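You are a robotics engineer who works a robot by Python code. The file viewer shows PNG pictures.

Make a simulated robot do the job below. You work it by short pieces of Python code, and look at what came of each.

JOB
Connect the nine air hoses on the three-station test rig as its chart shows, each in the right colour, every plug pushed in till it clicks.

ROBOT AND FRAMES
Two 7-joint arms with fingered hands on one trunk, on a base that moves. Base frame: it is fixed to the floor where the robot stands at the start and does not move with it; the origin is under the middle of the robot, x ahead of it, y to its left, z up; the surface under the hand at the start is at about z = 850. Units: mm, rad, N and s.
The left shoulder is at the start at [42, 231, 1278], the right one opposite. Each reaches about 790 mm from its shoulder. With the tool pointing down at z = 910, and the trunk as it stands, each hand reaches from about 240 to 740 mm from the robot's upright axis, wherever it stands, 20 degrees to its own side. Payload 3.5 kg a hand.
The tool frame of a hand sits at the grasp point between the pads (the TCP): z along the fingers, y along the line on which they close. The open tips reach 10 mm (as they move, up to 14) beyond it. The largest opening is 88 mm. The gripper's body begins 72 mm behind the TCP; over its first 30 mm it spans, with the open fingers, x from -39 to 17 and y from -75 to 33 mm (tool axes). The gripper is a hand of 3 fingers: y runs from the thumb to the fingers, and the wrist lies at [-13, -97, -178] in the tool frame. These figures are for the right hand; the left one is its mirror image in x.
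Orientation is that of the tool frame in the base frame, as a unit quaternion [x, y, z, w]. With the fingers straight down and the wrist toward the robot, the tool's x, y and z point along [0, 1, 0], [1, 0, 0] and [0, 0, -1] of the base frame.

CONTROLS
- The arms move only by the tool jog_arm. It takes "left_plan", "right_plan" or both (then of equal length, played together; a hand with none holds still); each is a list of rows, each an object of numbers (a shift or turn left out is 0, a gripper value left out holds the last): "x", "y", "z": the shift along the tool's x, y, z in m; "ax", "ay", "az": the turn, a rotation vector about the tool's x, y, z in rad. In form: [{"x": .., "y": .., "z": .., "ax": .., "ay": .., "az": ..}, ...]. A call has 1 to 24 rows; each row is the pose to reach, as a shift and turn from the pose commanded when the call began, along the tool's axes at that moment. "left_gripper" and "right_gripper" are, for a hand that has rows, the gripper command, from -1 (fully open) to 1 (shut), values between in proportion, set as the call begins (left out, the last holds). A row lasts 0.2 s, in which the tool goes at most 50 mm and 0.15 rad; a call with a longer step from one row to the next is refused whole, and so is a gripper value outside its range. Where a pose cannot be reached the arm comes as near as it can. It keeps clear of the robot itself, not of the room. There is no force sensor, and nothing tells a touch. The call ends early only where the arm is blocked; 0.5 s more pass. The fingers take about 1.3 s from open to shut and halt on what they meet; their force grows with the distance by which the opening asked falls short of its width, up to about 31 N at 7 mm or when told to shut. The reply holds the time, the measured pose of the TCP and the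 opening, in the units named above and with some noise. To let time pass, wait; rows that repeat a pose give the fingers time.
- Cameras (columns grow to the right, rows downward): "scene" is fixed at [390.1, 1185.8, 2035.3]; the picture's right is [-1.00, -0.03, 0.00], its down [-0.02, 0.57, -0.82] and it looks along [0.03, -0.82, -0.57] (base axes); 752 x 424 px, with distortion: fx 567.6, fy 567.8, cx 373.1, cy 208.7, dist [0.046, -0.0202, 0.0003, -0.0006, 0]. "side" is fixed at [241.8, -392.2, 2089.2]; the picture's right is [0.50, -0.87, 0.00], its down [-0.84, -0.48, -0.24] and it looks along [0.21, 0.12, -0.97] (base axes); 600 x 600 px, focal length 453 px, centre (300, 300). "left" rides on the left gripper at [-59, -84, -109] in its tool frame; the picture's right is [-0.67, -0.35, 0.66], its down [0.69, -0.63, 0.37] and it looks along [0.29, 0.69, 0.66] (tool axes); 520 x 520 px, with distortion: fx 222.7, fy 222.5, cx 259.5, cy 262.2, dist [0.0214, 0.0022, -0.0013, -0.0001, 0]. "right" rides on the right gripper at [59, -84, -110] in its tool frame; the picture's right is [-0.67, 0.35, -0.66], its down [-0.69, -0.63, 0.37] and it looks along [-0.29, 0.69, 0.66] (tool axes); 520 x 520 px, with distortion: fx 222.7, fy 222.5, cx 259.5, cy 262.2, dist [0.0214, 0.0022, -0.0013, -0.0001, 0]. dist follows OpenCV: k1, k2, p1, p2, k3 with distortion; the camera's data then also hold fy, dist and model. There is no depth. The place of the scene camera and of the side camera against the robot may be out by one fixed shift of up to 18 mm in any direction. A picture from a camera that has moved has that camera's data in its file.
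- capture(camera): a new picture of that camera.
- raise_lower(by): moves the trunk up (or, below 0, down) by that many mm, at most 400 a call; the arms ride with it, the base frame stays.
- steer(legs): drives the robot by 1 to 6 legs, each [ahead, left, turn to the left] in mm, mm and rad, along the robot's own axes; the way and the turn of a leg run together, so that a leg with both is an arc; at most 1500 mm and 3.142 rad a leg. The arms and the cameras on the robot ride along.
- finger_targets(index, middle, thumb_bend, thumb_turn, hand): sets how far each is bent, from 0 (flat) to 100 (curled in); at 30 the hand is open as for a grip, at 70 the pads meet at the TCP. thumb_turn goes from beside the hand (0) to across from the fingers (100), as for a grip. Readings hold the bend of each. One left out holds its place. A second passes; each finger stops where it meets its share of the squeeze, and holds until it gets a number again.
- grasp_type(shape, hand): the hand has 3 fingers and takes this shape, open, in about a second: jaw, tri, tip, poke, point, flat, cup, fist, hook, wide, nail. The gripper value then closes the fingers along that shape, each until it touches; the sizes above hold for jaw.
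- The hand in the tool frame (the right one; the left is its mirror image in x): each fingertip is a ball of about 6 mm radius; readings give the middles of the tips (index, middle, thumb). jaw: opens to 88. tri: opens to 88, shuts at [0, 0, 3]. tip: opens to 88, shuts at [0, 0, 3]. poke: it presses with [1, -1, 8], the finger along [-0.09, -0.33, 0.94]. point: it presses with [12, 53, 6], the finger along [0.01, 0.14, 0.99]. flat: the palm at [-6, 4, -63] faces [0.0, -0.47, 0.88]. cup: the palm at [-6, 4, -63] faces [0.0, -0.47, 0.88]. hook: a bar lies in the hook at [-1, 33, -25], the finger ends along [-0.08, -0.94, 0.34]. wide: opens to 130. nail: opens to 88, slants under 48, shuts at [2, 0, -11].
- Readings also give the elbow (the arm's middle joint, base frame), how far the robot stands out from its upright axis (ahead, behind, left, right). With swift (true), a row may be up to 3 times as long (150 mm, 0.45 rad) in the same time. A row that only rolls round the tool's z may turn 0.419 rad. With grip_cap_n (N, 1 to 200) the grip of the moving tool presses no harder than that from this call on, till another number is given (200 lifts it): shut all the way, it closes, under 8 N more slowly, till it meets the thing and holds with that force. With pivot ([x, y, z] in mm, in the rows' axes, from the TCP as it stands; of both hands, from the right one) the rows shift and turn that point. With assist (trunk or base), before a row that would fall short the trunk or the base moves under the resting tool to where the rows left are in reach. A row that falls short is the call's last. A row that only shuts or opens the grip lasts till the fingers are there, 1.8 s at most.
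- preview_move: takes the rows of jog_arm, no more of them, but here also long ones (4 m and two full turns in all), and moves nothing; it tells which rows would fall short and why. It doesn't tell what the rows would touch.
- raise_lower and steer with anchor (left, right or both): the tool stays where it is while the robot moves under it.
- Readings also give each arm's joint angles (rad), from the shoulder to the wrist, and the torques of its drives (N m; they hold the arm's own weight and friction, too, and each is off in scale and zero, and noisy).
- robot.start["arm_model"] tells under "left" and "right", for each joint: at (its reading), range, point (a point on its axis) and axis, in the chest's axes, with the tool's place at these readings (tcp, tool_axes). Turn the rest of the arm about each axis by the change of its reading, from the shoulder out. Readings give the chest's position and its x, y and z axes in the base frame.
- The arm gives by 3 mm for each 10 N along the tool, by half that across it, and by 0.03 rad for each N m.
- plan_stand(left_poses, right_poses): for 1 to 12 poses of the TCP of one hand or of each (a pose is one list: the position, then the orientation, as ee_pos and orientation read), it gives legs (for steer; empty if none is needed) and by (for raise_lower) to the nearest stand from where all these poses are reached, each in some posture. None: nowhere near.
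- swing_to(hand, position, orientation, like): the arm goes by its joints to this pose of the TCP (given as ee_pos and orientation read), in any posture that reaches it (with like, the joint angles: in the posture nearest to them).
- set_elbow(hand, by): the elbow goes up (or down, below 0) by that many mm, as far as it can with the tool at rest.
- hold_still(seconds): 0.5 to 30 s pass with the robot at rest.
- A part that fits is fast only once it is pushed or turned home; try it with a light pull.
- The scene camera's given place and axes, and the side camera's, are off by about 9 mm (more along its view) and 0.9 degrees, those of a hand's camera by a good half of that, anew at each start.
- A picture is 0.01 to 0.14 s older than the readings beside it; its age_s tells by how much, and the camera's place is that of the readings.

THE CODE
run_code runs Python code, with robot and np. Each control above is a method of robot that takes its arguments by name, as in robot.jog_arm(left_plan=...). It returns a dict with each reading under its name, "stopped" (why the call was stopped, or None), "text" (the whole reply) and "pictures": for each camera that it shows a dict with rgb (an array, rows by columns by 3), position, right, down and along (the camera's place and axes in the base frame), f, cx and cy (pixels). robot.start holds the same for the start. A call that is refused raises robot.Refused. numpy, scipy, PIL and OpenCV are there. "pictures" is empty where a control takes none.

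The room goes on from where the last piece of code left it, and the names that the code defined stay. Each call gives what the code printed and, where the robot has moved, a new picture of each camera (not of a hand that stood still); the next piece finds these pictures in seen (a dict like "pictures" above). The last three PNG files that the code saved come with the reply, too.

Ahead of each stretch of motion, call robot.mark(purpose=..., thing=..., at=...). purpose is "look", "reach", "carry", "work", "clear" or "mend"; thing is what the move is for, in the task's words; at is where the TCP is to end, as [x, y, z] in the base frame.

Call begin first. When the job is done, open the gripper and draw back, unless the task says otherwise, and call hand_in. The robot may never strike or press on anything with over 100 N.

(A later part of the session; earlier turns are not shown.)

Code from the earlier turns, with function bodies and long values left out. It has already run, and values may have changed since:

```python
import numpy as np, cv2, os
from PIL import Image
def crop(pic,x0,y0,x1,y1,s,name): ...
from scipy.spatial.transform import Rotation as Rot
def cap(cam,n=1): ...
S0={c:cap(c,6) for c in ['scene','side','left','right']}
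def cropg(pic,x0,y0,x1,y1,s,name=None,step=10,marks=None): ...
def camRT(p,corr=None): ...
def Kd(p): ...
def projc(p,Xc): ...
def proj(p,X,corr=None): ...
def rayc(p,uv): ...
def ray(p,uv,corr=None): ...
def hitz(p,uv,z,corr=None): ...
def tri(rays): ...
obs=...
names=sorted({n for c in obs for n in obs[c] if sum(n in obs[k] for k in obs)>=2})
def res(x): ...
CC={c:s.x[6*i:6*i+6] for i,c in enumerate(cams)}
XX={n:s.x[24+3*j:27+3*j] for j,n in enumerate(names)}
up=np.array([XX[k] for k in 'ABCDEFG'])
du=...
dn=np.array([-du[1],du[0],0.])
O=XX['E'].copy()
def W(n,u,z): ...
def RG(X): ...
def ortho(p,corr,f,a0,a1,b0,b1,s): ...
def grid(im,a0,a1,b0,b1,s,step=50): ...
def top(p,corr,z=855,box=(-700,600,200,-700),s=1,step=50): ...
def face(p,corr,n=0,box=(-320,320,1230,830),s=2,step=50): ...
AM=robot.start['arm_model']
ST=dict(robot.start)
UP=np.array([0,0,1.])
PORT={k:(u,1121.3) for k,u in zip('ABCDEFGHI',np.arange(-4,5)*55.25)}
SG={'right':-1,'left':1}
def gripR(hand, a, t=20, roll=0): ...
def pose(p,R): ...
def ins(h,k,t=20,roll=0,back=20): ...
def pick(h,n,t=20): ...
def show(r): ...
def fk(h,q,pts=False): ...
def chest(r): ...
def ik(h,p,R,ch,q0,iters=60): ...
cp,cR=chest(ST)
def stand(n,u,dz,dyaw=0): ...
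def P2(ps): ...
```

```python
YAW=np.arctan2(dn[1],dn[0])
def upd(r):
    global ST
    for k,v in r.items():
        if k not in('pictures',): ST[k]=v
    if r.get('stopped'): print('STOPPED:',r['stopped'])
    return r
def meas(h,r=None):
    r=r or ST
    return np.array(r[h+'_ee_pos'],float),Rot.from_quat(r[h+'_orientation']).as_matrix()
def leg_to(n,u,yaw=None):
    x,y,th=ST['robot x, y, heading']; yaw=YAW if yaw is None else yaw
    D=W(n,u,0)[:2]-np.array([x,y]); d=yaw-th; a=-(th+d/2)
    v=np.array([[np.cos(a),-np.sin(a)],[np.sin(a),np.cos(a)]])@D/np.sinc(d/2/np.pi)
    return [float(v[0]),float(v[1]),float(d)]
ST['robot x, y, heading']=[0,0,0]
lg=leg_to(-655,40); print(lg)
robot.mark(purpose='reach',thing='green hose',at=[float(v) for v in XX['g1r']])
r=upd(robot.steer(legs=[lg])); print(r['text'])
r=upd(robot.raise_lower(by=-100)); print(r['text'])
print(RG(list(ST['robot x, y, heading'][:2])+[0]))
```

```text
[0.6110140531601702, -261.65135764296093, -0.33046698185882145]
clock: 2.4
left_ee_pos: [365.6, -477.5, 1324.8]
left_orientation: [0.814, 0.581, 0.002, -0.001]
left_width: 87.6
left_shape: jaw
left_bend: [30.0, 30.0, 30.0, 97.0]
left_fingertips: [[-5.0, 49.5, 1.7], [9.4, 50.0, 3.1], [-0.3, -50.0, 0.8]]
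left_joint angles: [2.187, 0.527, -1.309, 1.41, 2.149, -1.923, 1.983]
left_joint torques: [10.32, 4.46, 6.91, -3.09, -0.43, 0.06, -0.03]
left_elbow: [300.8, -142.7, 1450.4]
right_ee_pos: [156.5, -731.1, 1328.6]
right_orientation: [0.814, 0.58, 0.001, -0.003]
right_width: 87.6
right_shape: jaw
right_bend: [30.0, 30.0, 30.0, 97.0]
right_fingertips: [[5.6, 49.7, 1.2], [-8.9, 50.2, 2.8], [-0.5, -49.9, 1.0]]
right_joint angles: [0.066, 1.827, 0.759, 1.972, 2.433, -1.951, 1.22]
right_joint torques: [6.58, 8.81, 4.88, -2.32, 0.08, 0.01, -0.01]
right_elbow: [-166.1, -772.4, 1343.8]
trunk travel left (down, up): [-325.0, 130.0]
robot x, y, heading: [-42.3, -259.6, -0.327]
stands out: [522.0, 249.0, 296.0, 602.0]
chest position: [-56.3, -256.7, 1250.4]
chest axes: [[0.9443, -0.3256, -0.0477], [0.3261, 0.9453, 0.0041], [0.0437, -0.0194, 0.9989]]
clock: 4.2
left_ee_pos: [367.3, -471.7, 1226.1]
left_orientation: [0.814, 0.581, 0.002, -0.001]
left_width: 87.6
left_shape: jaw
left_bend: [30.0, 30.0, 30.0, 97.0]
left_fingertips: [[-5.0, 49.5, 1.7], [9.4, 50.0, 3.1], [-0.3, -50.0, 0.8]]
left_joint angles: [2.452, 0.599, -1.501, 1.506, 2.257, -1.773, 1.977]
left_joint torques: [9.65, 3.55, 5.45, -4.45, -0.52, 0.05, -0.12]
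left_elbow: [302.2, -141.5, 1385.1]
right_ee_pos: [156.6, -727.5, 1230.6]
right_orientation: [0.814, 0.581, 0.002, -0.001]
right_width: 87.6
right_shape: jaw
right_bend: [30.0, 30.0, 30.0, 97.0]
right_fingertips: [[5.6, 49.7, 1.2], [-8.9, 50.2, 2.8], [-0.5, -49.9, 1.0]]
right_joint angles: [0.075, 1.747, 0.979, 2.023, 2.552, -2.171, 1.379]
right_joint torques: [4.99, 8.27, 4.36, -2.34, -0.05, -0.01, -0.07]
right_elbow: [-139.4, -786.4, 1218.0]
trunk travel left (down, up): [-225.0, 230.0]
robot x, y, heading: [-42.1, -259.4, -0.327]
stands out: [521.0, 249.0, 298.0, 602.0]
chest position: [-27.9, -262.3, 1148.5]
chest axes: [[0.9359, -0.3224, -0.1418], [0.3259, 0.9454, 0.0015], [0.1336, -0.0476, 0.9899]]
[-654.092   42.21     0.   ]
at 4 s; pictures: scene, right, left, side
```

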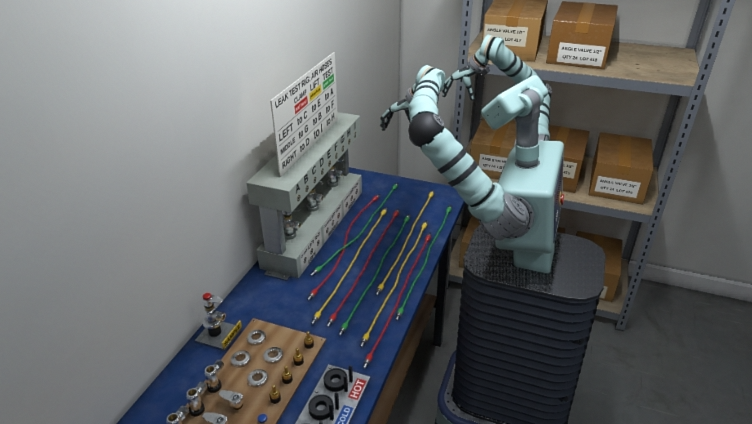

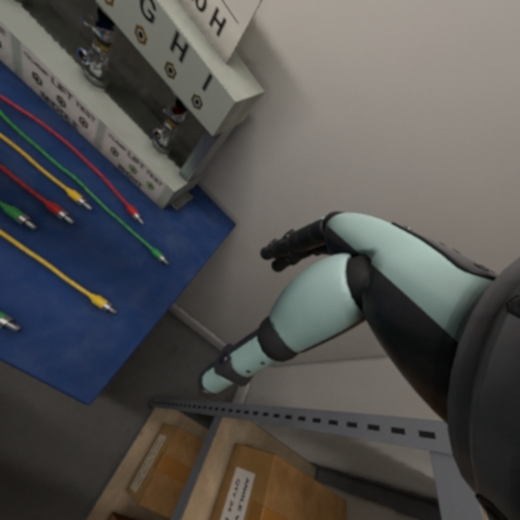

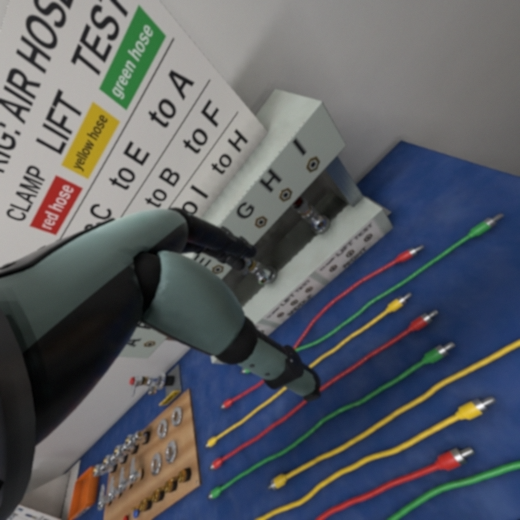

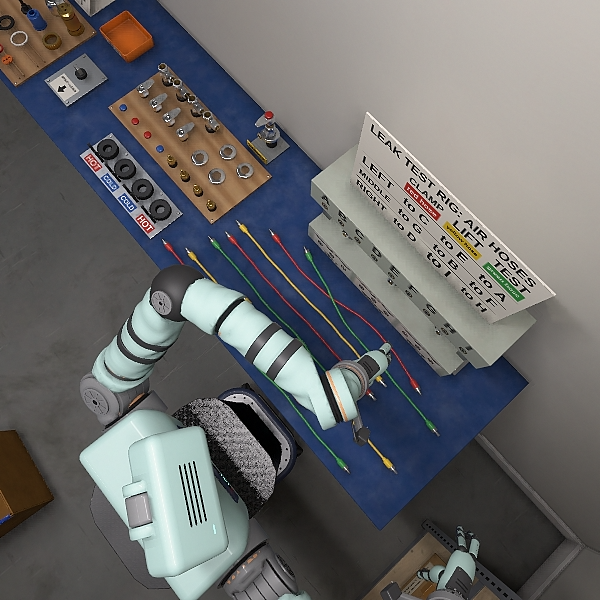

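```python
S1={c:cap(c,4) for c in ['scene','side','left','right']}
Image.fromarray(np.vstack([face(S1['left'],CC['left']),face(S1['right'],CC['right'])])).save('a.png')
Image.fromarray(np.vstack([top(S1['left'],CC['left'],859,(-550,450,20,-400),1.3),top(S1['right'],CC['right'],859,(-550,450,20,-400),1.3),top(S1['side'],CC['side'],859,(-550,450,20,-400),1.3)])).save('b.png')
from scipy.spatial.transform import Slerp
from scipy.interpolate import PchipInterpolator
CMD={h:meas(h) for h in('left','right')}
def path(start,wps,vmax=45,wmax=0.135,n=None,ease=True):
    # smooth path through waypoints [(p,R)], returns list of (p,R) per row
    ps=[start[0]]+[w[0] for w in wps]; Rs=[start[1]]+[w[1] for w in wps]
    rv=[np.zeros(3)]+[Rot.from_matrix(R@start[1].T).as_rotvec() for R in Rs[1:]]
    seg=[max(np.linalg.norm(ps[i+1]-ps[i])/vmax,Rot.from_matrix(Rs[i+1]@Rs[i].T).magnitude()/wmax,1e-3) for i in range(len(wps))]
    s=np.r_[0,np.cumsum(seg)]
    f=PchipInterpolator(s,np.c_[np.array(ps),np.array(rv)]) if len(wps)>1 else (lambda x:np.c_[np.array(ps),np.array(rv)][0]+np.multiply.outer(x/s[-1],np.diff(np.c_[np.array(ps),np.array(rv)],axis=0)[0]))
    ss=np.linspace(0,s[-1],400); V=f(ss)
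    ds=np.maximum(np.linalg.norm(np.diff(V[:,:3],axis=0),axis=1)/vmax,np.linalg.norm(np.diff(V[:,3:],axis=0),axis=1)/wmax)+1e-9
    S=np.r_[0,np.cumsum(ds)]; L=S[-1]
    N=n or max(1,int(np.ceil(L+(1.5 if ease else 0)-1e-6)))
    w=np.ones(N)
    if ease and N>=3:
        w[0]=0.5;w[-1]=0.35
        if N>=5: w[-2]=0.75
    tt=np.cumsum(w)/w.sum()*L
    V=f(np.interp(tt,S,ss))
    return [(v[:3],Rot.from_rotvec(v[3:]).as_matrix()@start[1]) for v in V]
def rows(h,pl):
    p0,R0=CMD[h]; out=[]
    for p,R in pl:
        d=R0.T@(p-p0)/1000; a=Rot.from_matrix(R0.T@R).as_rotvec()
        out.append(dict(x=float(d[0]),y=float(d[1]),z=float(d[2]),ax=float(a[0]),ay=float(a[1]),az=float(a[2])))
    return out
def plans(wp,**kw):
    pl={h:path(CMD[h],wp[h],**kw) for h in wp}; N=max(len(v) for v in pl.values())
    kw['n']=N
    return {h:path(CMD[h],wp[h],**kw) for h in wp}
def prev(wp,**kw):
    pl=plans(wp,**kw); N=len(next(iter(pl.values())))
    idx=np.unique(np.linspace(0,N-1,min(N,24)).round().astype(int))
    r=robot.preview_move(**{h+'_plan':rows(h,[pl[h][i] for i in idx]) for h in pl}); print(N,r['text']); return r
def rep():
    for h in('left','right'):
        p,R=meas(h); e=p-CMD[h][0]; a=Rot.from_matrix(R@CMD[h][1].T).as_rotvec()
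        print(h,'nuz',RG(p).round(1),'err',RG(O+e).round(1),'rot(mrad)',(RG(O+a*1000)).round(0),'w',ST[h+'_width'],'q',ST[h+'_joint angles'],'elbow',RG(ST[h+'_elbow']).round(0))
    print('clock',ST['clock'],'chest',RG(ST['chest position']).round(1))
def play(pl,grip={},quiet=False,**kw):
    N=len(next(iter(pl.values())))
    for i in range(0,N,24):
        a={h+'_plan':rows(h,pl[h][i:i+24]) for h in pl}
        if i==0: a.update({h+'_gripper':float(g) for h,g in grip.items()})
        r=upd(robot.jog_arm(**a,**kw))
        for h in pl: CMD[h]=pl[h][i:i+24][-1]
        if r.get('stopped'):
            print(r['text']); break
    if not quiet: rep()
    return r
def go(wp,grip={},jog={},quiet=False,**kw): return play(plans(wp,**kw),grip,quiet,**jog)
def g4(w): return 1-2*w/88.
aL=RG(O+0*du)
wp={'left':[(W(-120,-100,1100),gripR('left',-du,12)),(W(-70,-205,935),gripR('left',-du*np.cos(.27)+dn*np.sin(.27),20,5))],
    'right':[(W(-135,325,935),gripR('right',du,20))]}
r=prev(wp)
```

```text
12 every row is in reach
left fingertips at the last pose, as now bent (base frame): [[629.0, -247.0, 934.0], [637.0, -237.0, 938.0], [550.0, -188.0, 928.0]]
right fingertips at the last pose, as now bent (base frame): [[404.0, -708.0, 932.0], [401.0, -721.0, 935.0], [309.0, -680.0, 934.0]]
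at 4 s; pictures: scene, side, a.png, b.png
```

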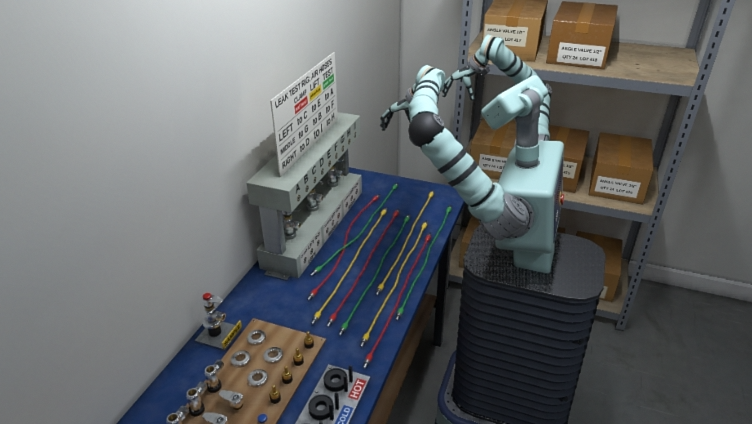

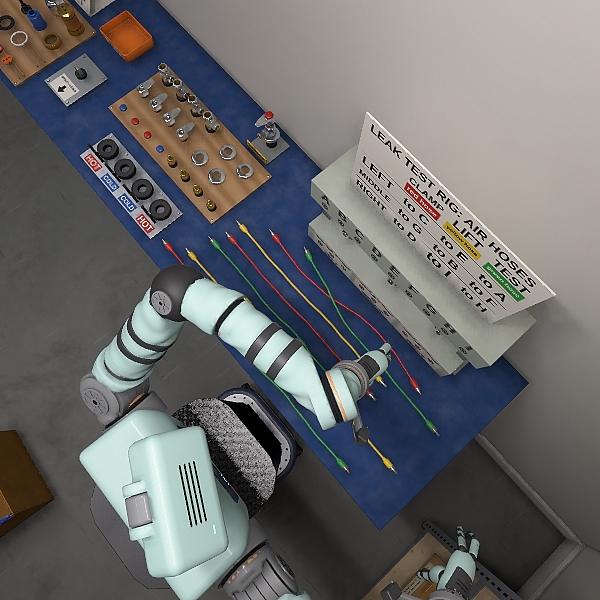

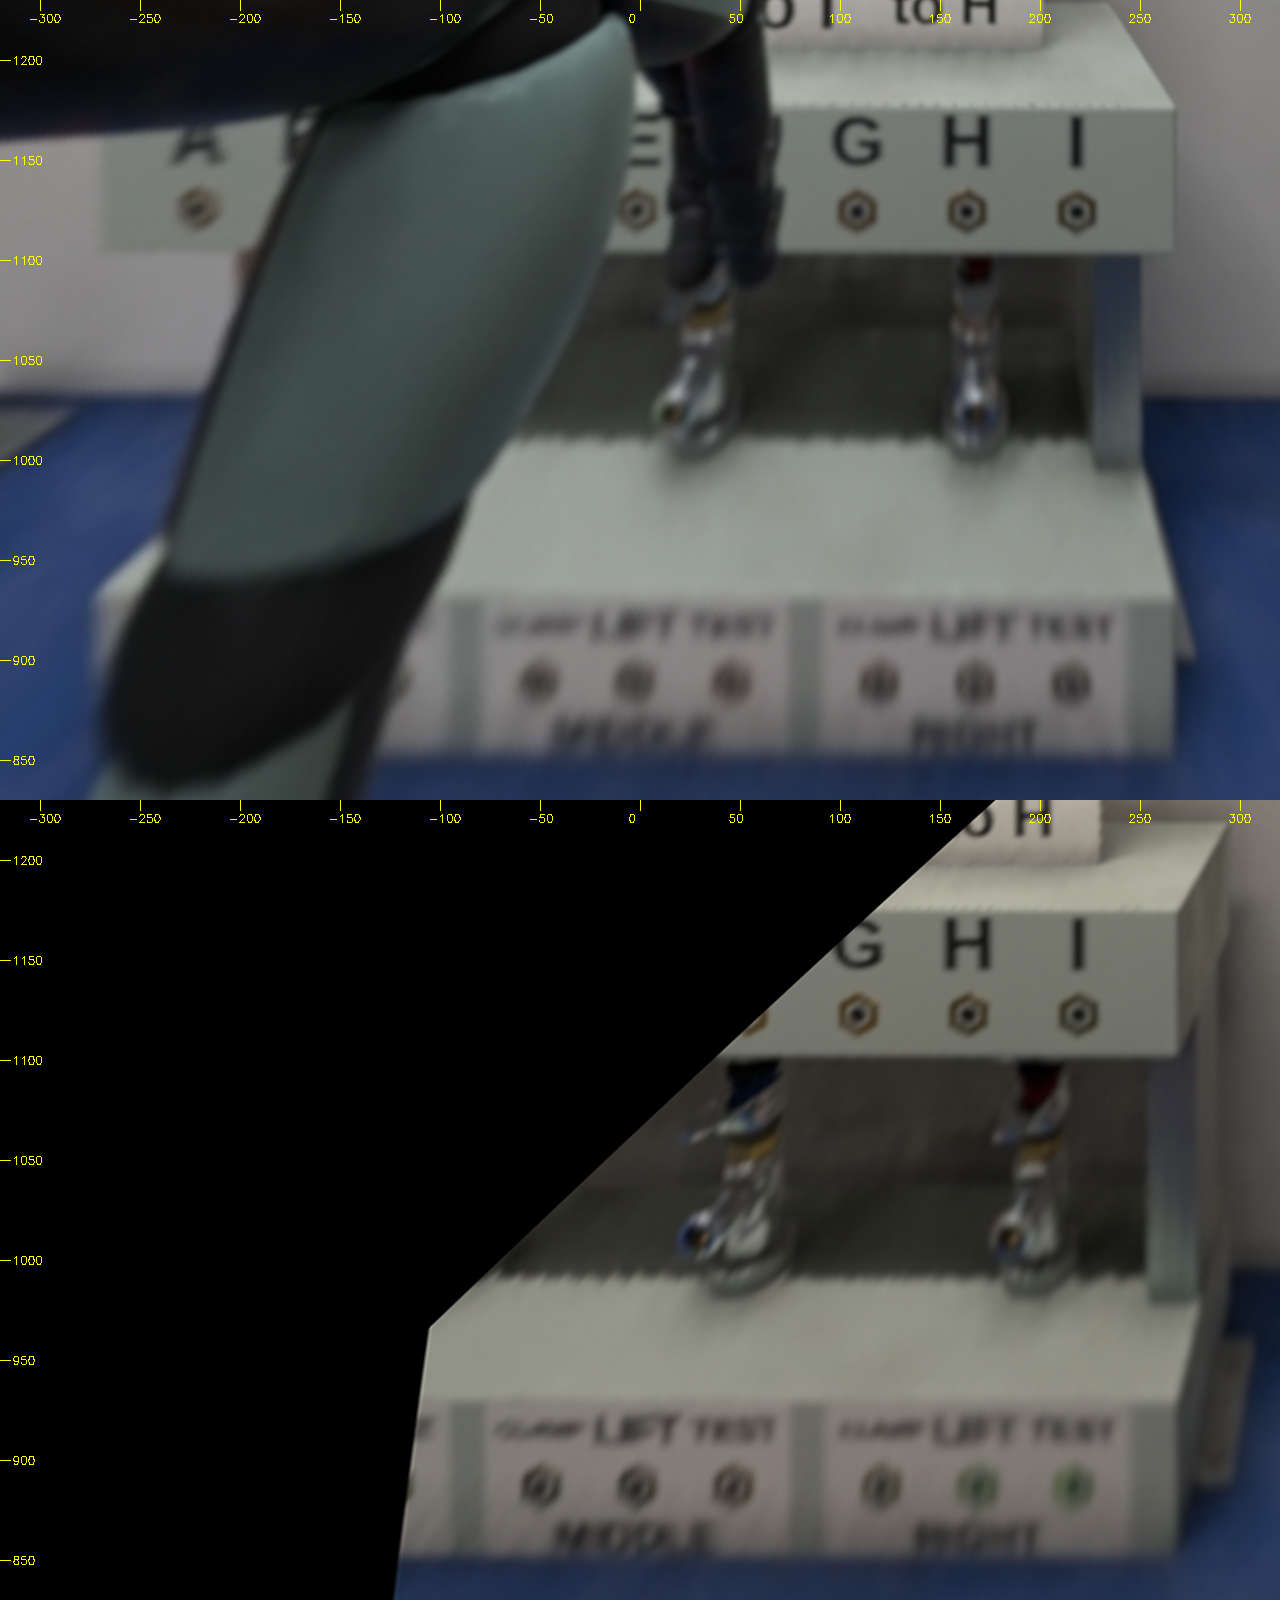

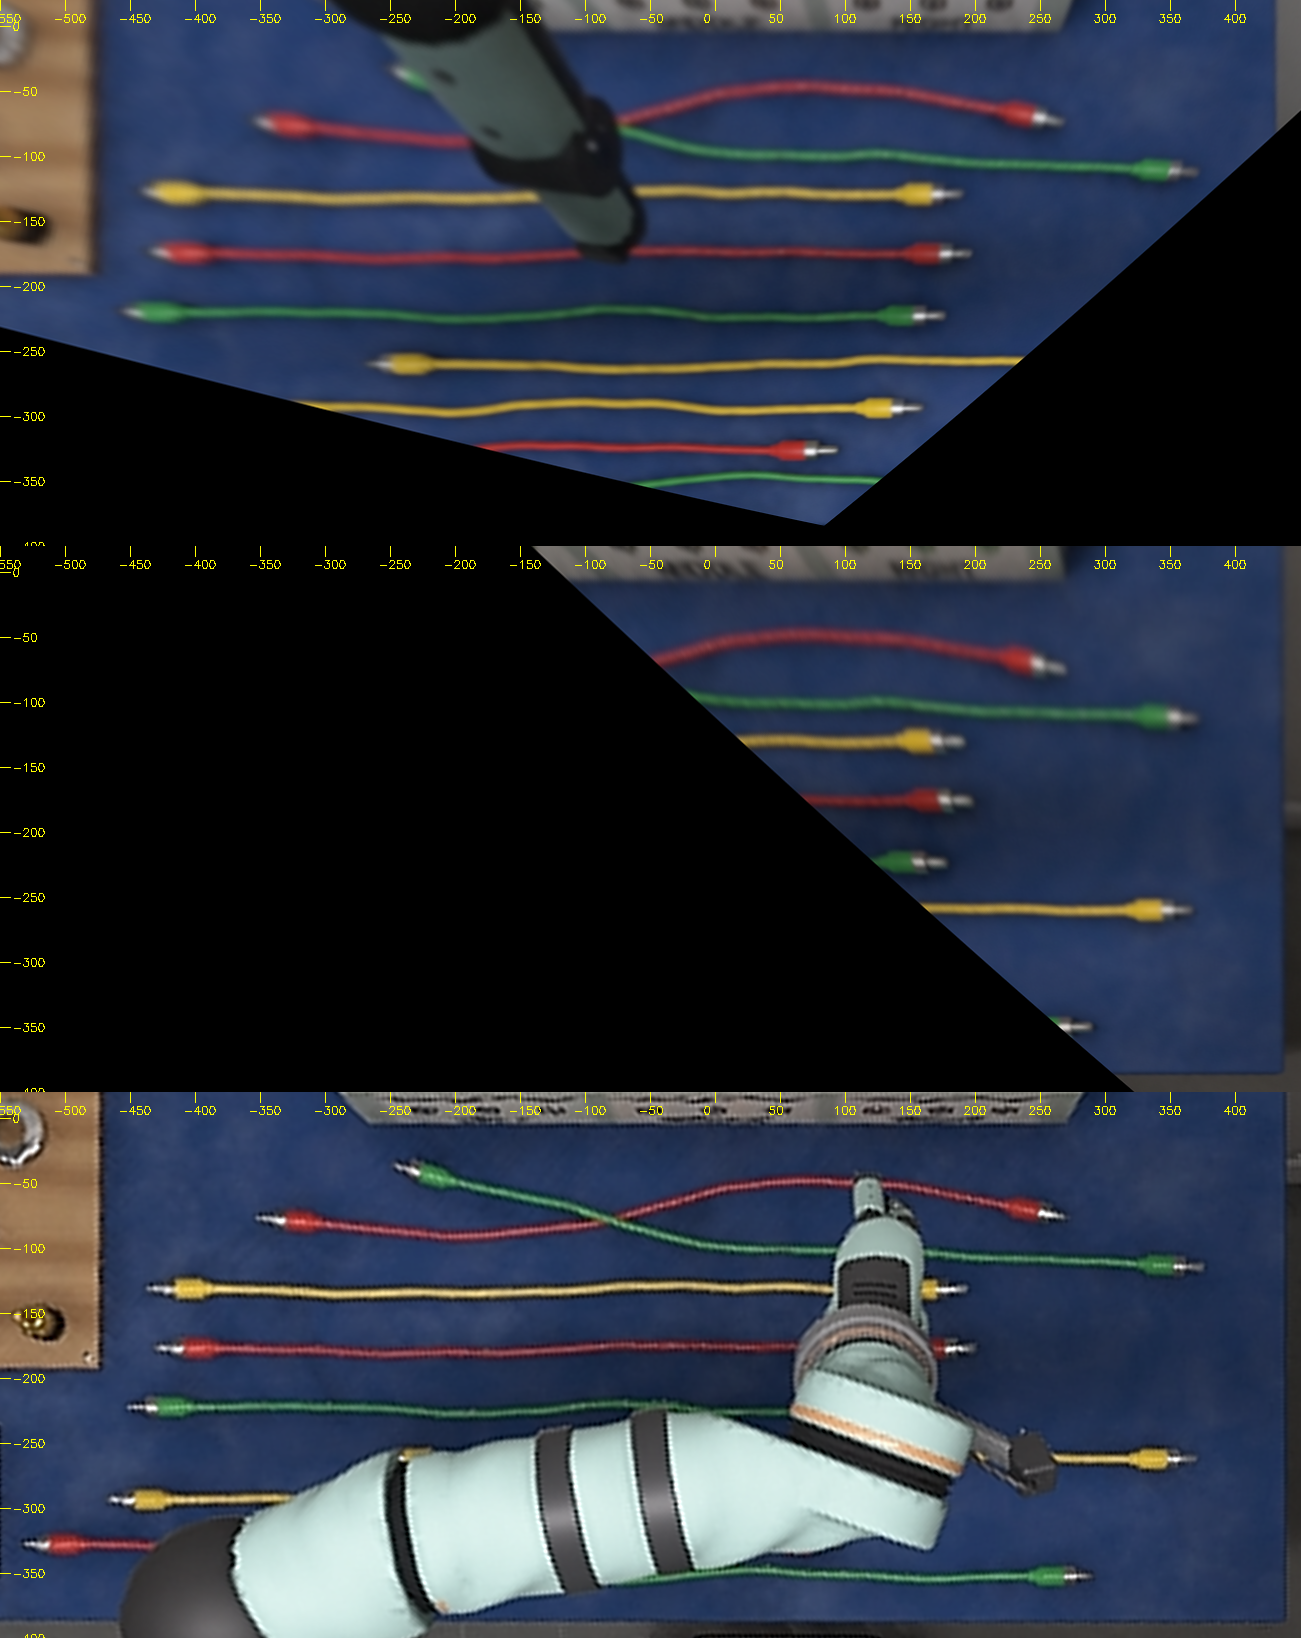

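```python
aL=-du*np.cos(.27)+dn*np.sin(.27); aR=du*np.cos(.04)-dn*np.sin(.04)
wp={'left':[(W(-125,-100,1090),gripR('left',-du,12)),(W(-72,-212,915),gripR('left',aL,20,5))],
    'right':[(W(-120,330,912),gripR('right',aR,20))]}
robot.mark(purpose='reach',thing='green hose (both plugs)',at=[float(v) for v in XX['g1r']])
r=go(wp,grip={'left':g4(36),'right':g4(36)})
print(r['text'])
```

```text
left nuz [ -69.9 -209.5  913.6] err [ 2.1  2.5 -1.4] rot(mrad) [-2. -4.  4.] w 36.3 q [1.599, 1.175, -1.686, 1.869, 1.009, -1.133, 1.412] elbow [-356. -397. 1196.]
right nuz [-119.5  331.5  910.6] err [ 0.5  1.5 -1.4] rot(mrad) [-6.  2.  3.] w 36.3 q [0.864, 1.016, -0.684, 1.965, 1.178, -1.962, 1.435] elbow [-406.  495. 1043.]
clock 8.4 chest [-638.9   39.4 1148.3]
clock: 8.4
left_ee_pos: [592.1, -210.9, 913.6]
left_orientation: [0.866, 0.467, 0.171, -0.044]
left_width: 36.3
left_shape: jaw
left_bend: [54.0, 54.0, 53.0, 100.0]
left_fingertips: [[-4.5, 23.8, 2.7], [8.3, 24.0, 3.5], [0.4, -24.6, 2.0]]
left_joint angles: [1.599, 1.175, -1.686, 1.869, 1.009, -1.133, 1.412]
left_joint torques: [11.52, 3.42, 7.71, -0.54, -0.25, -0.04, -0.06]
left_elbow: [382.1, 59.6, 1195.8]
right_ee_pos: [369.7, -706.5, 910.6]
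right_orientation: [0.812, 0.557, -0.145, 0.101]
right_width: 36.3
right_shape: jaw
right_bend: [54.0, 54.0, 53.0, 100.0]
right_fingertips: [[6.1, 24.3, 2.5], [-9.1, 24.1, 3.3], [0.2, -24.7, 1.8]]
right_joint angles: [0.864, 1.016, -0.684, 1.965, 1.178, -1.962, 1.435]
right_joint torques: [13.17, 5.98, 6.41, 0.96, -0.22, -0.23, -0.04]
right_elbow: [45.3, -767.9, 1043.1]
left joints allow a turn about the tool's z of: [0.524, -1.222]
right joints allow a turn about the tool's z of: [0.698, -2.618]
trunk travel left (down, up): [-225.0, 230.0]
robot x, y, heading: [-42.2, -259.4, -0.327]
stands out: [636.0, 249.0, 512.0, 529.0]
chest position: [-26.8, -261.7, 1148.3]
chest axes: [[0.9356, -0.3225, -0.1434], [0.3259, 0.9454, 0.0001], [0.1355, -0.0469, 0.9897]]
at 8 s; pictures: scene, right, left, side
```

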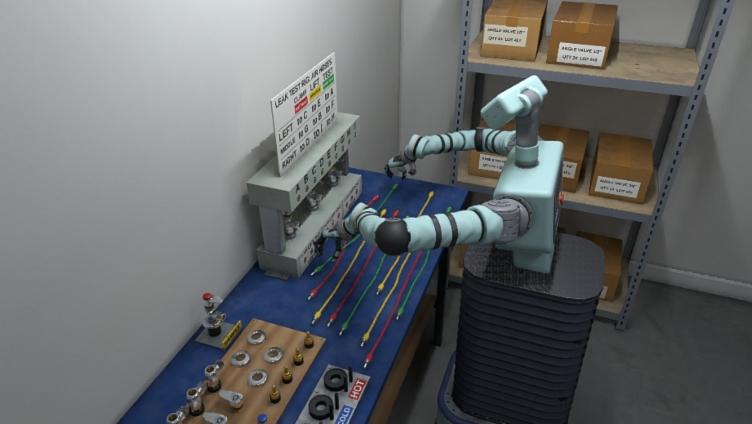

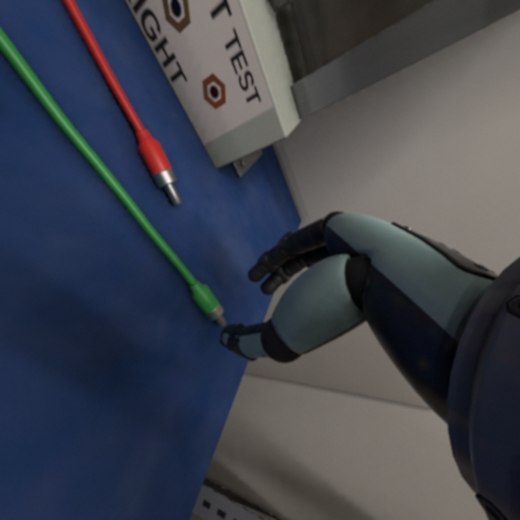

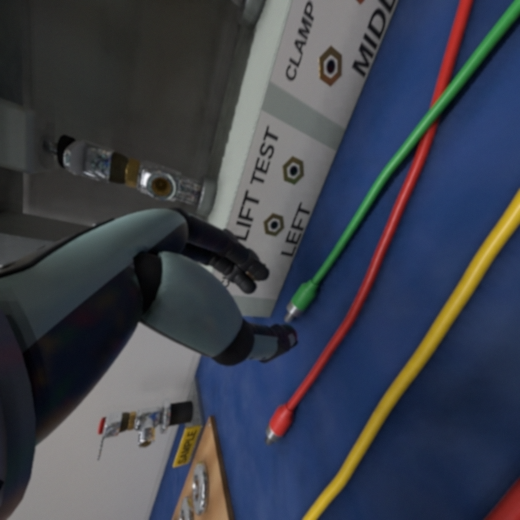

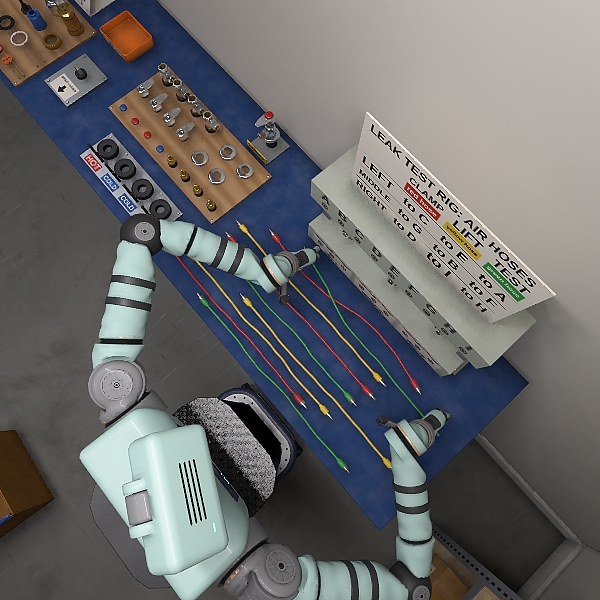

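```python
def snap(cams=('left','right'),n=4):
    out={}
    for c in cams:
        p=cap(c,n); p['st']=dict(ST); p['cam']=c; out[c]=p
    return out
S2=snap(('left','right','side','scene'))
a=cropg(S2['right'],120,110,210,220,8); b=cropg(S2['right'],180,50,250,160,8)
Image.fromarray(np.hstack([a,b])).save('a.png')
a=cropg(S2['right'],170,215,350,375,4); b=cropg(S2['left'],170,215,350,375,4)
Image.fromarray(np.hstack([a,b])).save('b.png')
a=face(S2['right'],CC['right'],0,(140,280,935,845),5,10); b=face(S2['left'],CC['left'],0,(-190,-30,935,845),5,10)
c=top(S2['right'],CC['right'],859,(190,380,-45,-135),5,10); d=top(S2['left'],CC['left'],859,(-300,-190,-10,-100),5,10)
Image.fromarray(np.vstack([np.hstack([a,b]),np.hstack([c,d])])).save('c.png')
for h in('left','right'):
    p,R=meas(h); Rc,tc=camRT(S2[h]); print(h,R.T@(tc-p),R.T@Rc)
    p,R=meas(h,robot.start); Rc,tc=camRT(S0[h]); print(h,R.T@(tc-p),R.T@Rc)
```

```text
left [ -58.77   -83.404 -107.943] [[-0.67   0.686  0.284]
 [-0.348 -0.628  0.696]
 [ 0.656  0.367  0.66 ]]
left [ -59.1    -84.905 -107.76 ] [[-0.67   0.685  0.285]
 [-0.346 -0.629  0.696]
 [ 0.656  0.368  0.659]]
right [  57.368  -84.118 -109.063] [[-0.671 -0.685 -0.282]
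 [ 0.35  -0.629  0.694]
 [-0.653  0.367  0.663]]
right [  58.718  -83.217 -108.6  ] [[-0.671 -0.685 -0.284]
 [ 0.349 -0.629  0.694]
 [-0.654  0.367  0.661]]
at 8 s; pictures: a.png, b.png, c.png
```

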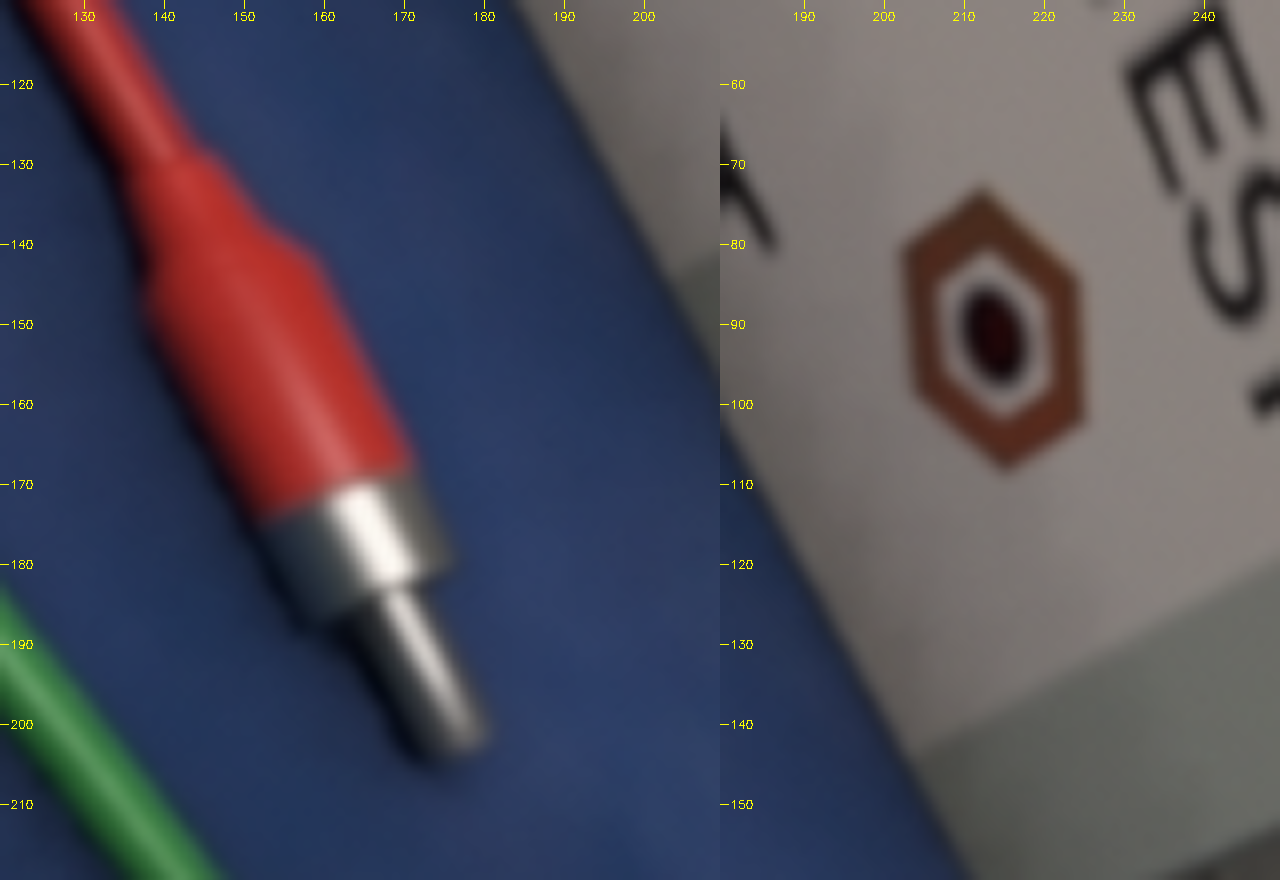

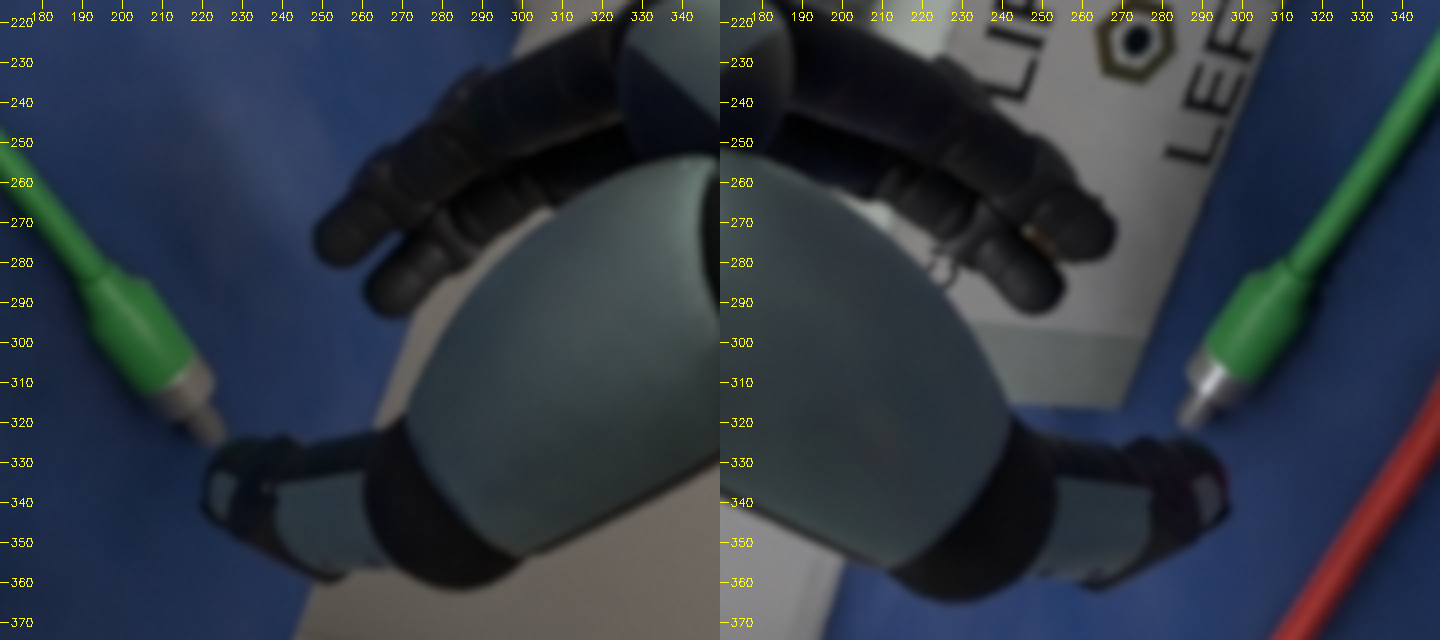

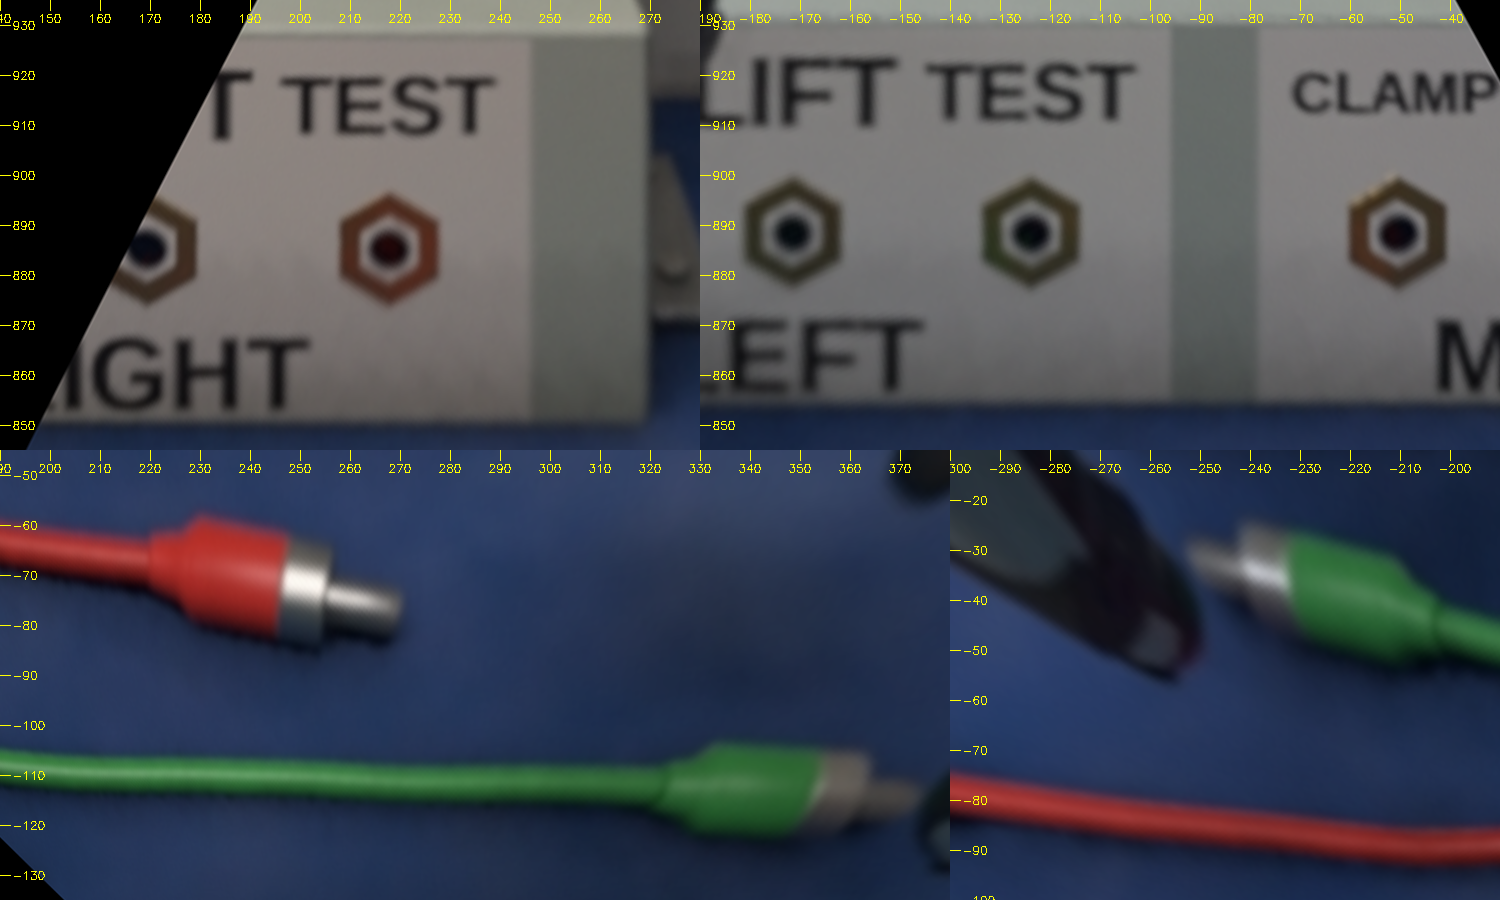

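```python
np.set_printoptions(precision=4,suppress=True,linewidth=170)
for h in('left','right'):
    for q in [seen[h]]+S2[h]['poses'][:2]: print(h,q['position'],q['right'],q['along'])
    print({k:v for k,v in seen[h].items() if k!='rgb'})
print(os.listdir('pics')[:20]); 
print(np.abs(S2['left']['rgb'].astype(int)-seen['left']['rgb']).mean())
r=robot.capture(camera='left'); print(r['text'], r.keys())
print([a for a in dir(robot) if not a.startswith('_')])
```

```text
left [ 466.1 -236.4  988. ] [-0.4579 -0.1827 -0.87  ] [ 0.8856 -0.0077 -0.4645]
left [ 466.1 -236.4  988. ] [-0.4579 -0.1827 -0.87  ] [ 0.8856 -0.0077 -0.4645]
left [ 466.1 -236.4  988. ] [-0.4579 -0.1827 -0.87  ] [ 0.8856 -0.0077 -0.4645]
{'position': array([ 466.1, -236.4,  988. ]), 'right': array([-0.4579, -0.1827, -0.87  ]), 'down': array([-0.0783,  0.9832, -0.1653]), 'along': array([ 0.8856, -0.0077, -0.4645]), 'f': 222.7, 'cx': 259.5, 'cy': 262.2, 'fy': 222.5, 'dist': array([ 0.0214,  0.0022, -0.0013, -0.0001,  0.    ]), 'model': 'radial', 'age_s': 0.052}
right [ 324.  -590.6  992.7] [ 0.1803 -0.5007  0.8466] [ 0.4704 -0.712  -0.5213]
right [ 324.  -590.6  992.7] [ 0.1803 -0.5007  0.8466] [ 0.4704 -0.712  -0.5213]
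right [ 324.  -590.6  992.7] [ 0.1803 -0.5007  0.8466] [ 0.4704 -0.712  -0.5213]
{'position': array([ 324. , -590.6,  992.7]), 'right': array([ 0.1803, -0.5007,  0.8466]), 'down': array([-0.8638, -0.4922, -0.1072]), 'along': array([ 0.4704, -0.712 , -0.5213]), 'f': 222.7, 'cx': 259.5, 'cy': 262.2, 'fy': 222.5, 'dist': array([ 0.0214,  0.0022, -0.0013, -0.0001,  0.    ]), 'model': 'radial', 'age_s': 0.025}
['001_scene.png', '021_right.json', '014_left.png', '060_side.png', '054_left.png', '001_right.png', '012_side.png', '056_right.png', '028_right.json', '065_scene.json', '037_side.png', '036_side.json', '056_right.json', '011_side.png', '058_right.png', '010_side.png', '063_side.json', '049_right.json', '043_left.json', '047_right.json']
1.6955535009861933
taken dict_keys(['stopped', 'text', 'taken', 'pictures'])
['Refused', 'start']
at 8 s; pictures: none, as the robot has not moved
```

```python
np.set_printoptions(precision=2,suppress=True,linewidth=170)
def sock_tpl(s=4,half=13.5):
    g=np.arange(-half*s,half*s+1)/s; A,B=np.meshgrid(g,g)
    hx=np.max([np.abs(A*np.cos(t)+B*np.sin(t)) for t in(0,np.pi/3,2*np.pi/3)],0); r=np.hypot(A,B)
    T=np.ones_like(A); T[(hx<9.8)&(hx>6.2)]=0.45; T[r<4]=0.08
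    return T.astype(np.float32)
TPL=sock_tpl()
def find_sock(p,corr,k,srch=7,shift=np.zeros(3),s=4):
    u,z=PORT[k]; half=13.5+srch; g=np.arange(-half*s,half*s+1)/s; A,B=np.meshgrid(g,-g)
    X=W(0*A,u+A,z+B)+shift; R,t=camRT(p,corr); Xc=(X-t)@R
    if Xc[...,2].min()<20: return None
    uv=projc(p,Xc).astype(np.float32); H,Wd=p['rgb'].shape[:2]
    c=uv[len(g)//2,len(g)//2]; m=int(srch*s); inner=uv[m+10:-m-10,m+10:-m-10]
    if inner[...,0].min()<1 or inner[...,1].min()<1 or inner[...,0].max()>Wd-2 or inner[...,1].max()>H-2: return None
    im=cv2.remap(p['rgbf'].mean(2).astype(np.float32),uv[...,0],uv[...,1],cv2.INTER_CUBIC,borderMode=cv2.BORDER_REPLICATE)
    i=len(g)//2; J=np.stack([uv[i,i+2]-uv[i,i-2],uv[i+2,i]-uv[i-2,i]],1)/4  # px per patch px
    Ci=np.linalg.inv(J.T@J)*1.0**2; kk=np.arange(-16,17); KA,KB=np.meshgrid(kk,kk); P=np.linalg.inv(Ci+0.3*np.eye(2))
    ker=np.exp(-0.5*(P[0,0]*KA**2+2*P[0,1]*KA*KB+P[1,1]*KB**2)); ker/=ker.sum()
    T=cv2.filter2D(TPL,-1,ker.astype(np.float32),borderType=cv2.BORDER_REPLICATE)[6:-6,6:-6]
    M=cv2.matchTemplate(im[6:-6,6:-6],T,cv2.TM_CCOEFF_NORMED); y,x=np.unravel_index(M.argmax(),M.shape)
    if not(0<y<M.shape[0]-1 and 0<x<M.shape[1]-1): return None
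    dx=0.5*(M[y,x-1]-M[y,x+1])/(M[y,x-1]-2*M[y,x]+M[y,x+1]); dy=0.5*(M[y-1,x]-M[y+1,x])/(M[y-1,x]-2*M[y,x]+M[y+1,x])
    du_=(x+dx)/s-srch; dz_=-((y+dy)/s-srch)
    return dict(uv=proj(p,W(0,u+du_,z+dz_)+shift,corr),score=float(M[y,x]),off=(du_,dz_),size=float(np.sqrt(abs(np.linalg.det(J)))*s*20))
VIEWS=[]
for nm,S in(('S0',S0),('S1',S1),('S2',S2)):
    for h in('left','right'):
        p=S[h]; o={}
        for k in PORT:
            f=find_sock(p,CC[h],k,srch=9)
            if f and f['score']>0.8: o[k]=f
        VIEWS.append(dict(h=h,p=p,o=o,name=nm))
        print(nm,h,{k:(round(f['score'],2),round(f['off'][0],1),round(f['off'][1],1)) for k,f in o.items()})
```

```text
S0 left {'A': (0.96, np.float64(-0.2), np.float64(0.1)), 'B': (0.96, np.float64(-0.3), np.float64(-0.1)), 'C': (0.98, np.float64(-0.4), np.float64(0.0)), 'D': (0.97, np.float64(-0.6), np.float64(-0.1)), 'L1': (0.94, np.float64(-0.7), np.float64(-0.3)), 'L2': (0.95, np.float64(-0.3), np.float64(0.1)), 'L3': (0.96, np.float64(-0.3), np.float64(0.3)), 'M1': (0.95, np.float64(-0.7), np.float64(0.1))}
S0 right {'A': (0.98, np.float64(0.1), np.float64(0.1)), 'B': (0.98, np.float64(0.0), np.float64(-0.1)), 'C': (0.98, np.float64(0.2), np.float64(0.2)), 'D': (0.98, np.float64(0.3), np.float64(0.1)), 'E': (0.98, np.float64(0.5), np.float64(-0.4)), 'F': (0.97, np.float64(0.4), np.float64(-0.4)), 'L1': (0.95, np.float64(-0.3), np.float64(-0.2)), 'L2': (0.93, np.float64(-0.3), np.float64(-0.3)), 'L3': (0.97, np.float64(0.1), np.float64(-0.4)), 'M1': (0.95, np.float64(-0.5), np.float64(-0.2)), 'M2': (0.94, np.float64(-0.6), np.float64(-0.5)), 'M3': (0.94, np.float64(-0.6), np.float64(-0.6)), 'R1': (0.96, np.float64(-0.8), np.float64(-0.4)), 'R2': (0.95, np.float64(-0.8), np.float64(-0.8))}
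S1 left {'A': (0.97, np.float64(-0.3), np.float64(4.4)), 'E': (0.83, np.float64(-1.6), np.float64(3.6)), 'G': (0.96, np.float64(-2.1), np.float64(3.0)), 'H': (0.96, np.float64(-2.4), np.float64(2.9)), 'I': (0.96, np.float64(-2.7), np.float64(2.7)), 'M1': (0.95, np.float64(-2.9), np.float64(5.3)), 'M2': (0.95, np.float64(-2.8), np.float64(5.4)), 'M3': (0.95, np.float64(-2.8), np.float64(4.9)), 'R1': (0.96, np.float64(-3.7), np.float64(4.5)), 'R2': (0.95, np.float64(-3.7), np.float64(4.0)), 'R3': (0.95, np.float64(-3.9), np.float64(3.9))}
S1 right {'G': (0.98, np.float64(-1.7), np.float64(1.5)), 'H': (0.97, np.float64(-1.8), np.float64(1.4)), 'I': (0.96, np.float64(-1.9), np.float64(1.3)), 'M1': (0.93, np.float64(-2.0), np.float64(3.1)), 'M2': (0.95, np.float64(-1.9), np.float64(3.0)), 'M3': (0.96, np.float64(-1.9), np.float64(3.0)), 'R1': (0.96, np.float64(-2.6), np.float64(2.6)), 'R2': (0.96, np.float64(-2.4), np.float64(2.7)), 'R3': (0.96, np.float64(-2.5), np.float64(2.7))}
S2 left {'L2': (0.95, np.float64(-0.4), np.float64(5.3)), 'L3': (0.96, np.float64(-0.8), np.float64(5.3)), 'M1': (0.96, np.float64(-2.4), np.float64(5.2))}
S2 right {'R3': (0.97, np.float64(-1.5), np.float64(2.1))}
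at 8 s; pictures: none, as the robot has not moved
```

```python
def colmap(rgb,col):
    f=rgb.astype(np.float32); R,G,B=f[...,0],f[...,1],f[...,2]; I=f.sum(-1)+30
    if col=='r': return (R-np.maximum(G,B))/I
    if col=='g': return (G-np.maximum(R,B))/I
    return (np.minimum(R,G)-B)/I
def find_blob(p,corr,X,col,z=858.5,half=26,s=3):
    n,u,_=RG(X); g=np.arange(-half*s,half*s+1)/s; A,B=np.meshgrid(g,-g)
    P=W(n+B,u+A,z+0*A); R,t=camRT(p,corr); Xc=(P-t)@R
    if Xc[...,2].min()<20: return None
    uv=projc(p,Xc).astype(np.float32); H,Wd=p['rgb'].shape[:2]
    if uv[...,0].min()<0 or uv[...,1].min()<0 or uv[...,0].max()>Wd-1 or uv[...,1].max()>H-1: return None
    c=colmap(cv2.remap(p['rgb'],uv[...,0],uv[...,1],cv2.INTER_CUBIC),col)
    m=(c>0.4*np.percentile(c,97)).astype(np.uint8)
    if np.percentile(c,97)<0.1: return None
    m=cv2.morphologyEx(m,cv2.MORPH_OPEN,cv2.getStructuringElement(cv2.MORPH_ELLIPSE,(12*s+1,12*s+1)))
    k,lab,st,ce=cv2.connectedComponentsWithStats(m)
    if k<2: return None
    i=1+np.argmin(np.linalg.norm(ce[1:]-half*s,axis=1))
    Q=W(n-(ce[i,1]/s-half),u+ce[i,0]/s-half,z)
    return dict(uv=proj(p,Q,corr),X=Q,area=st[i,4]/s/s)
XX['g3r']=hitz(S0['side'],obs['side']['g3r'],858.9,CC['side'])
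PL=[n for n in XX if len(n)==3]
for S,nm in((S1,'S1'),):
    for c in('side','scene'):
        o={k:f for k in PORT for f in [find_sock(S[c],CC[c],k,srch=6)] if f and f['score']>0.8}
        VIEWS.append(dict(h=c,p=S[c],o=o,name=nm))
for v in VIEWS:
    v['b']={}
    for n in PL:
        f=find_blob(v['p'],CC[v['h']],XX[n],n[0])
        if f and np.linalg.norm(f['X']-XX[n])<6 and 250<f['area']<800: v['b'][n]=f
    print(v['name'],v['h'],len(v['o']),{n:tuple((RG(f['X'])-RG(XX[n]))[:2].round(1).tolist())+(int(f['area']),) for n,f in v['b'].items()})
```

```text
S0 left 8 {'g1l': (-0.4, 1.7, 373), 'g2l': (-0.1, 0.1, 339), 'g3l': (0.2, 1.1, 301), 'r1l': (-0.1, 2.4, 404), 'r2l': (-0.1, 1.1, 371), 'r3l': (-0.2, 1.8, 385), 'y1l': (-0.1, 1.5, 437), 'y2l': (0.1, 1.5, 350), 'y3l': (0.2, 1.6, 410)}
S0 right 14 {'g1l': (-0.0, 1.7, 429), 'g1r': (-1.0, -1.7, 412), 'g2r': (-0.5, -1.7, 335), 'r1l': (0.3, 1.8, 456), 'r2l': (0.0, 0.8, 433), 'r2r': (0.0, -1.2, 399), 'r3r': (-0.1, -2.5, 323), 'y1l': (0.4, 1.5, 498), 'y1r': (-0.8, -2.1, 482), 'y2r': (-0.1, -0.7, 447), 'y3r': (0.2, -1.8, 373)}
S1 left 11 {'g1r': (1.1, -3.9, 359), 'g2r': (1.2, -5.2, 286), 'r1l': (2.9, -4.6, 491), 'r2r': (1.6, -4.4, 325), 'y1r': (1.3, -4.8, 380), 'y2l': (1.5, -5.3, 453), 'y3r': (1.4, -5.3, 310)}
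S1 right 9 {'g1r': (0.9, -4.5, 360), 'r2r': (1.3, -4.2, 327), 'y1r': (0.8, -5.0, 405), 'y2r': (1.5, -3.1, 382)}
S2 left 3 {'g1l': (3.8, 0.2, 535), 'r1l': (3.4, -2.5, 544)}
S2 right 1 {'g1r': (-1.2, -1.4, 448), 'r1r': (0.7, -5.1, 462)}
S1 side 10 {'g1l': (-0.6, 2.9, 357), 'g1r': (-1.1, 0.1, 325), 'g2l': (0.1, 2.1, 341), 'r1l': (-0.1, 3.1, 362), 'r1r': (0.6, -1.9, 331), 'r2l': (-0.5, 2.3, 360), 'r3l': (0.1, 2.8, 368), 'y1l': (-0.1, 3.6, 474), 'y2r': (-0.9, 0.4, 449), 'y3l': (0.1, 3.2, 424), 'g3r': (-0.9, 0.9, 302)}
S1 scene 18 {'g1l': (-0.6, 4.2, 345), 'g1r': (-0.9, -2.2, 416), 'g2l': (0.5, 2.2, 256), 'g2r': (-0.4, -3.3, 430), 'g3l': (0.6, 2.0, 256), 'r1l': (0.3, 3.8, 305), 'r1r': (0.8, -5.6, 564), 'r2l': (0.3, 2.2, 277), 'r2r': (-0.2, -2.2, 509), 'r3r': (-0.4, -3.6, 488), 'y1l': (0.6, 4.1, 403), 'y1r': (-0.1, -3.4, 701), 'y2l': (0.1, 3.4, 439), 'y2r': (-0.3, -4.1, 687), 'y3l': (0.5, 3.4, 349), 'y3r': (-0.2, -4.5, 651), 'g3r': (-0.2, -2.0, 404)}
at 8 s; pictures: none, as the robot has not moved
```

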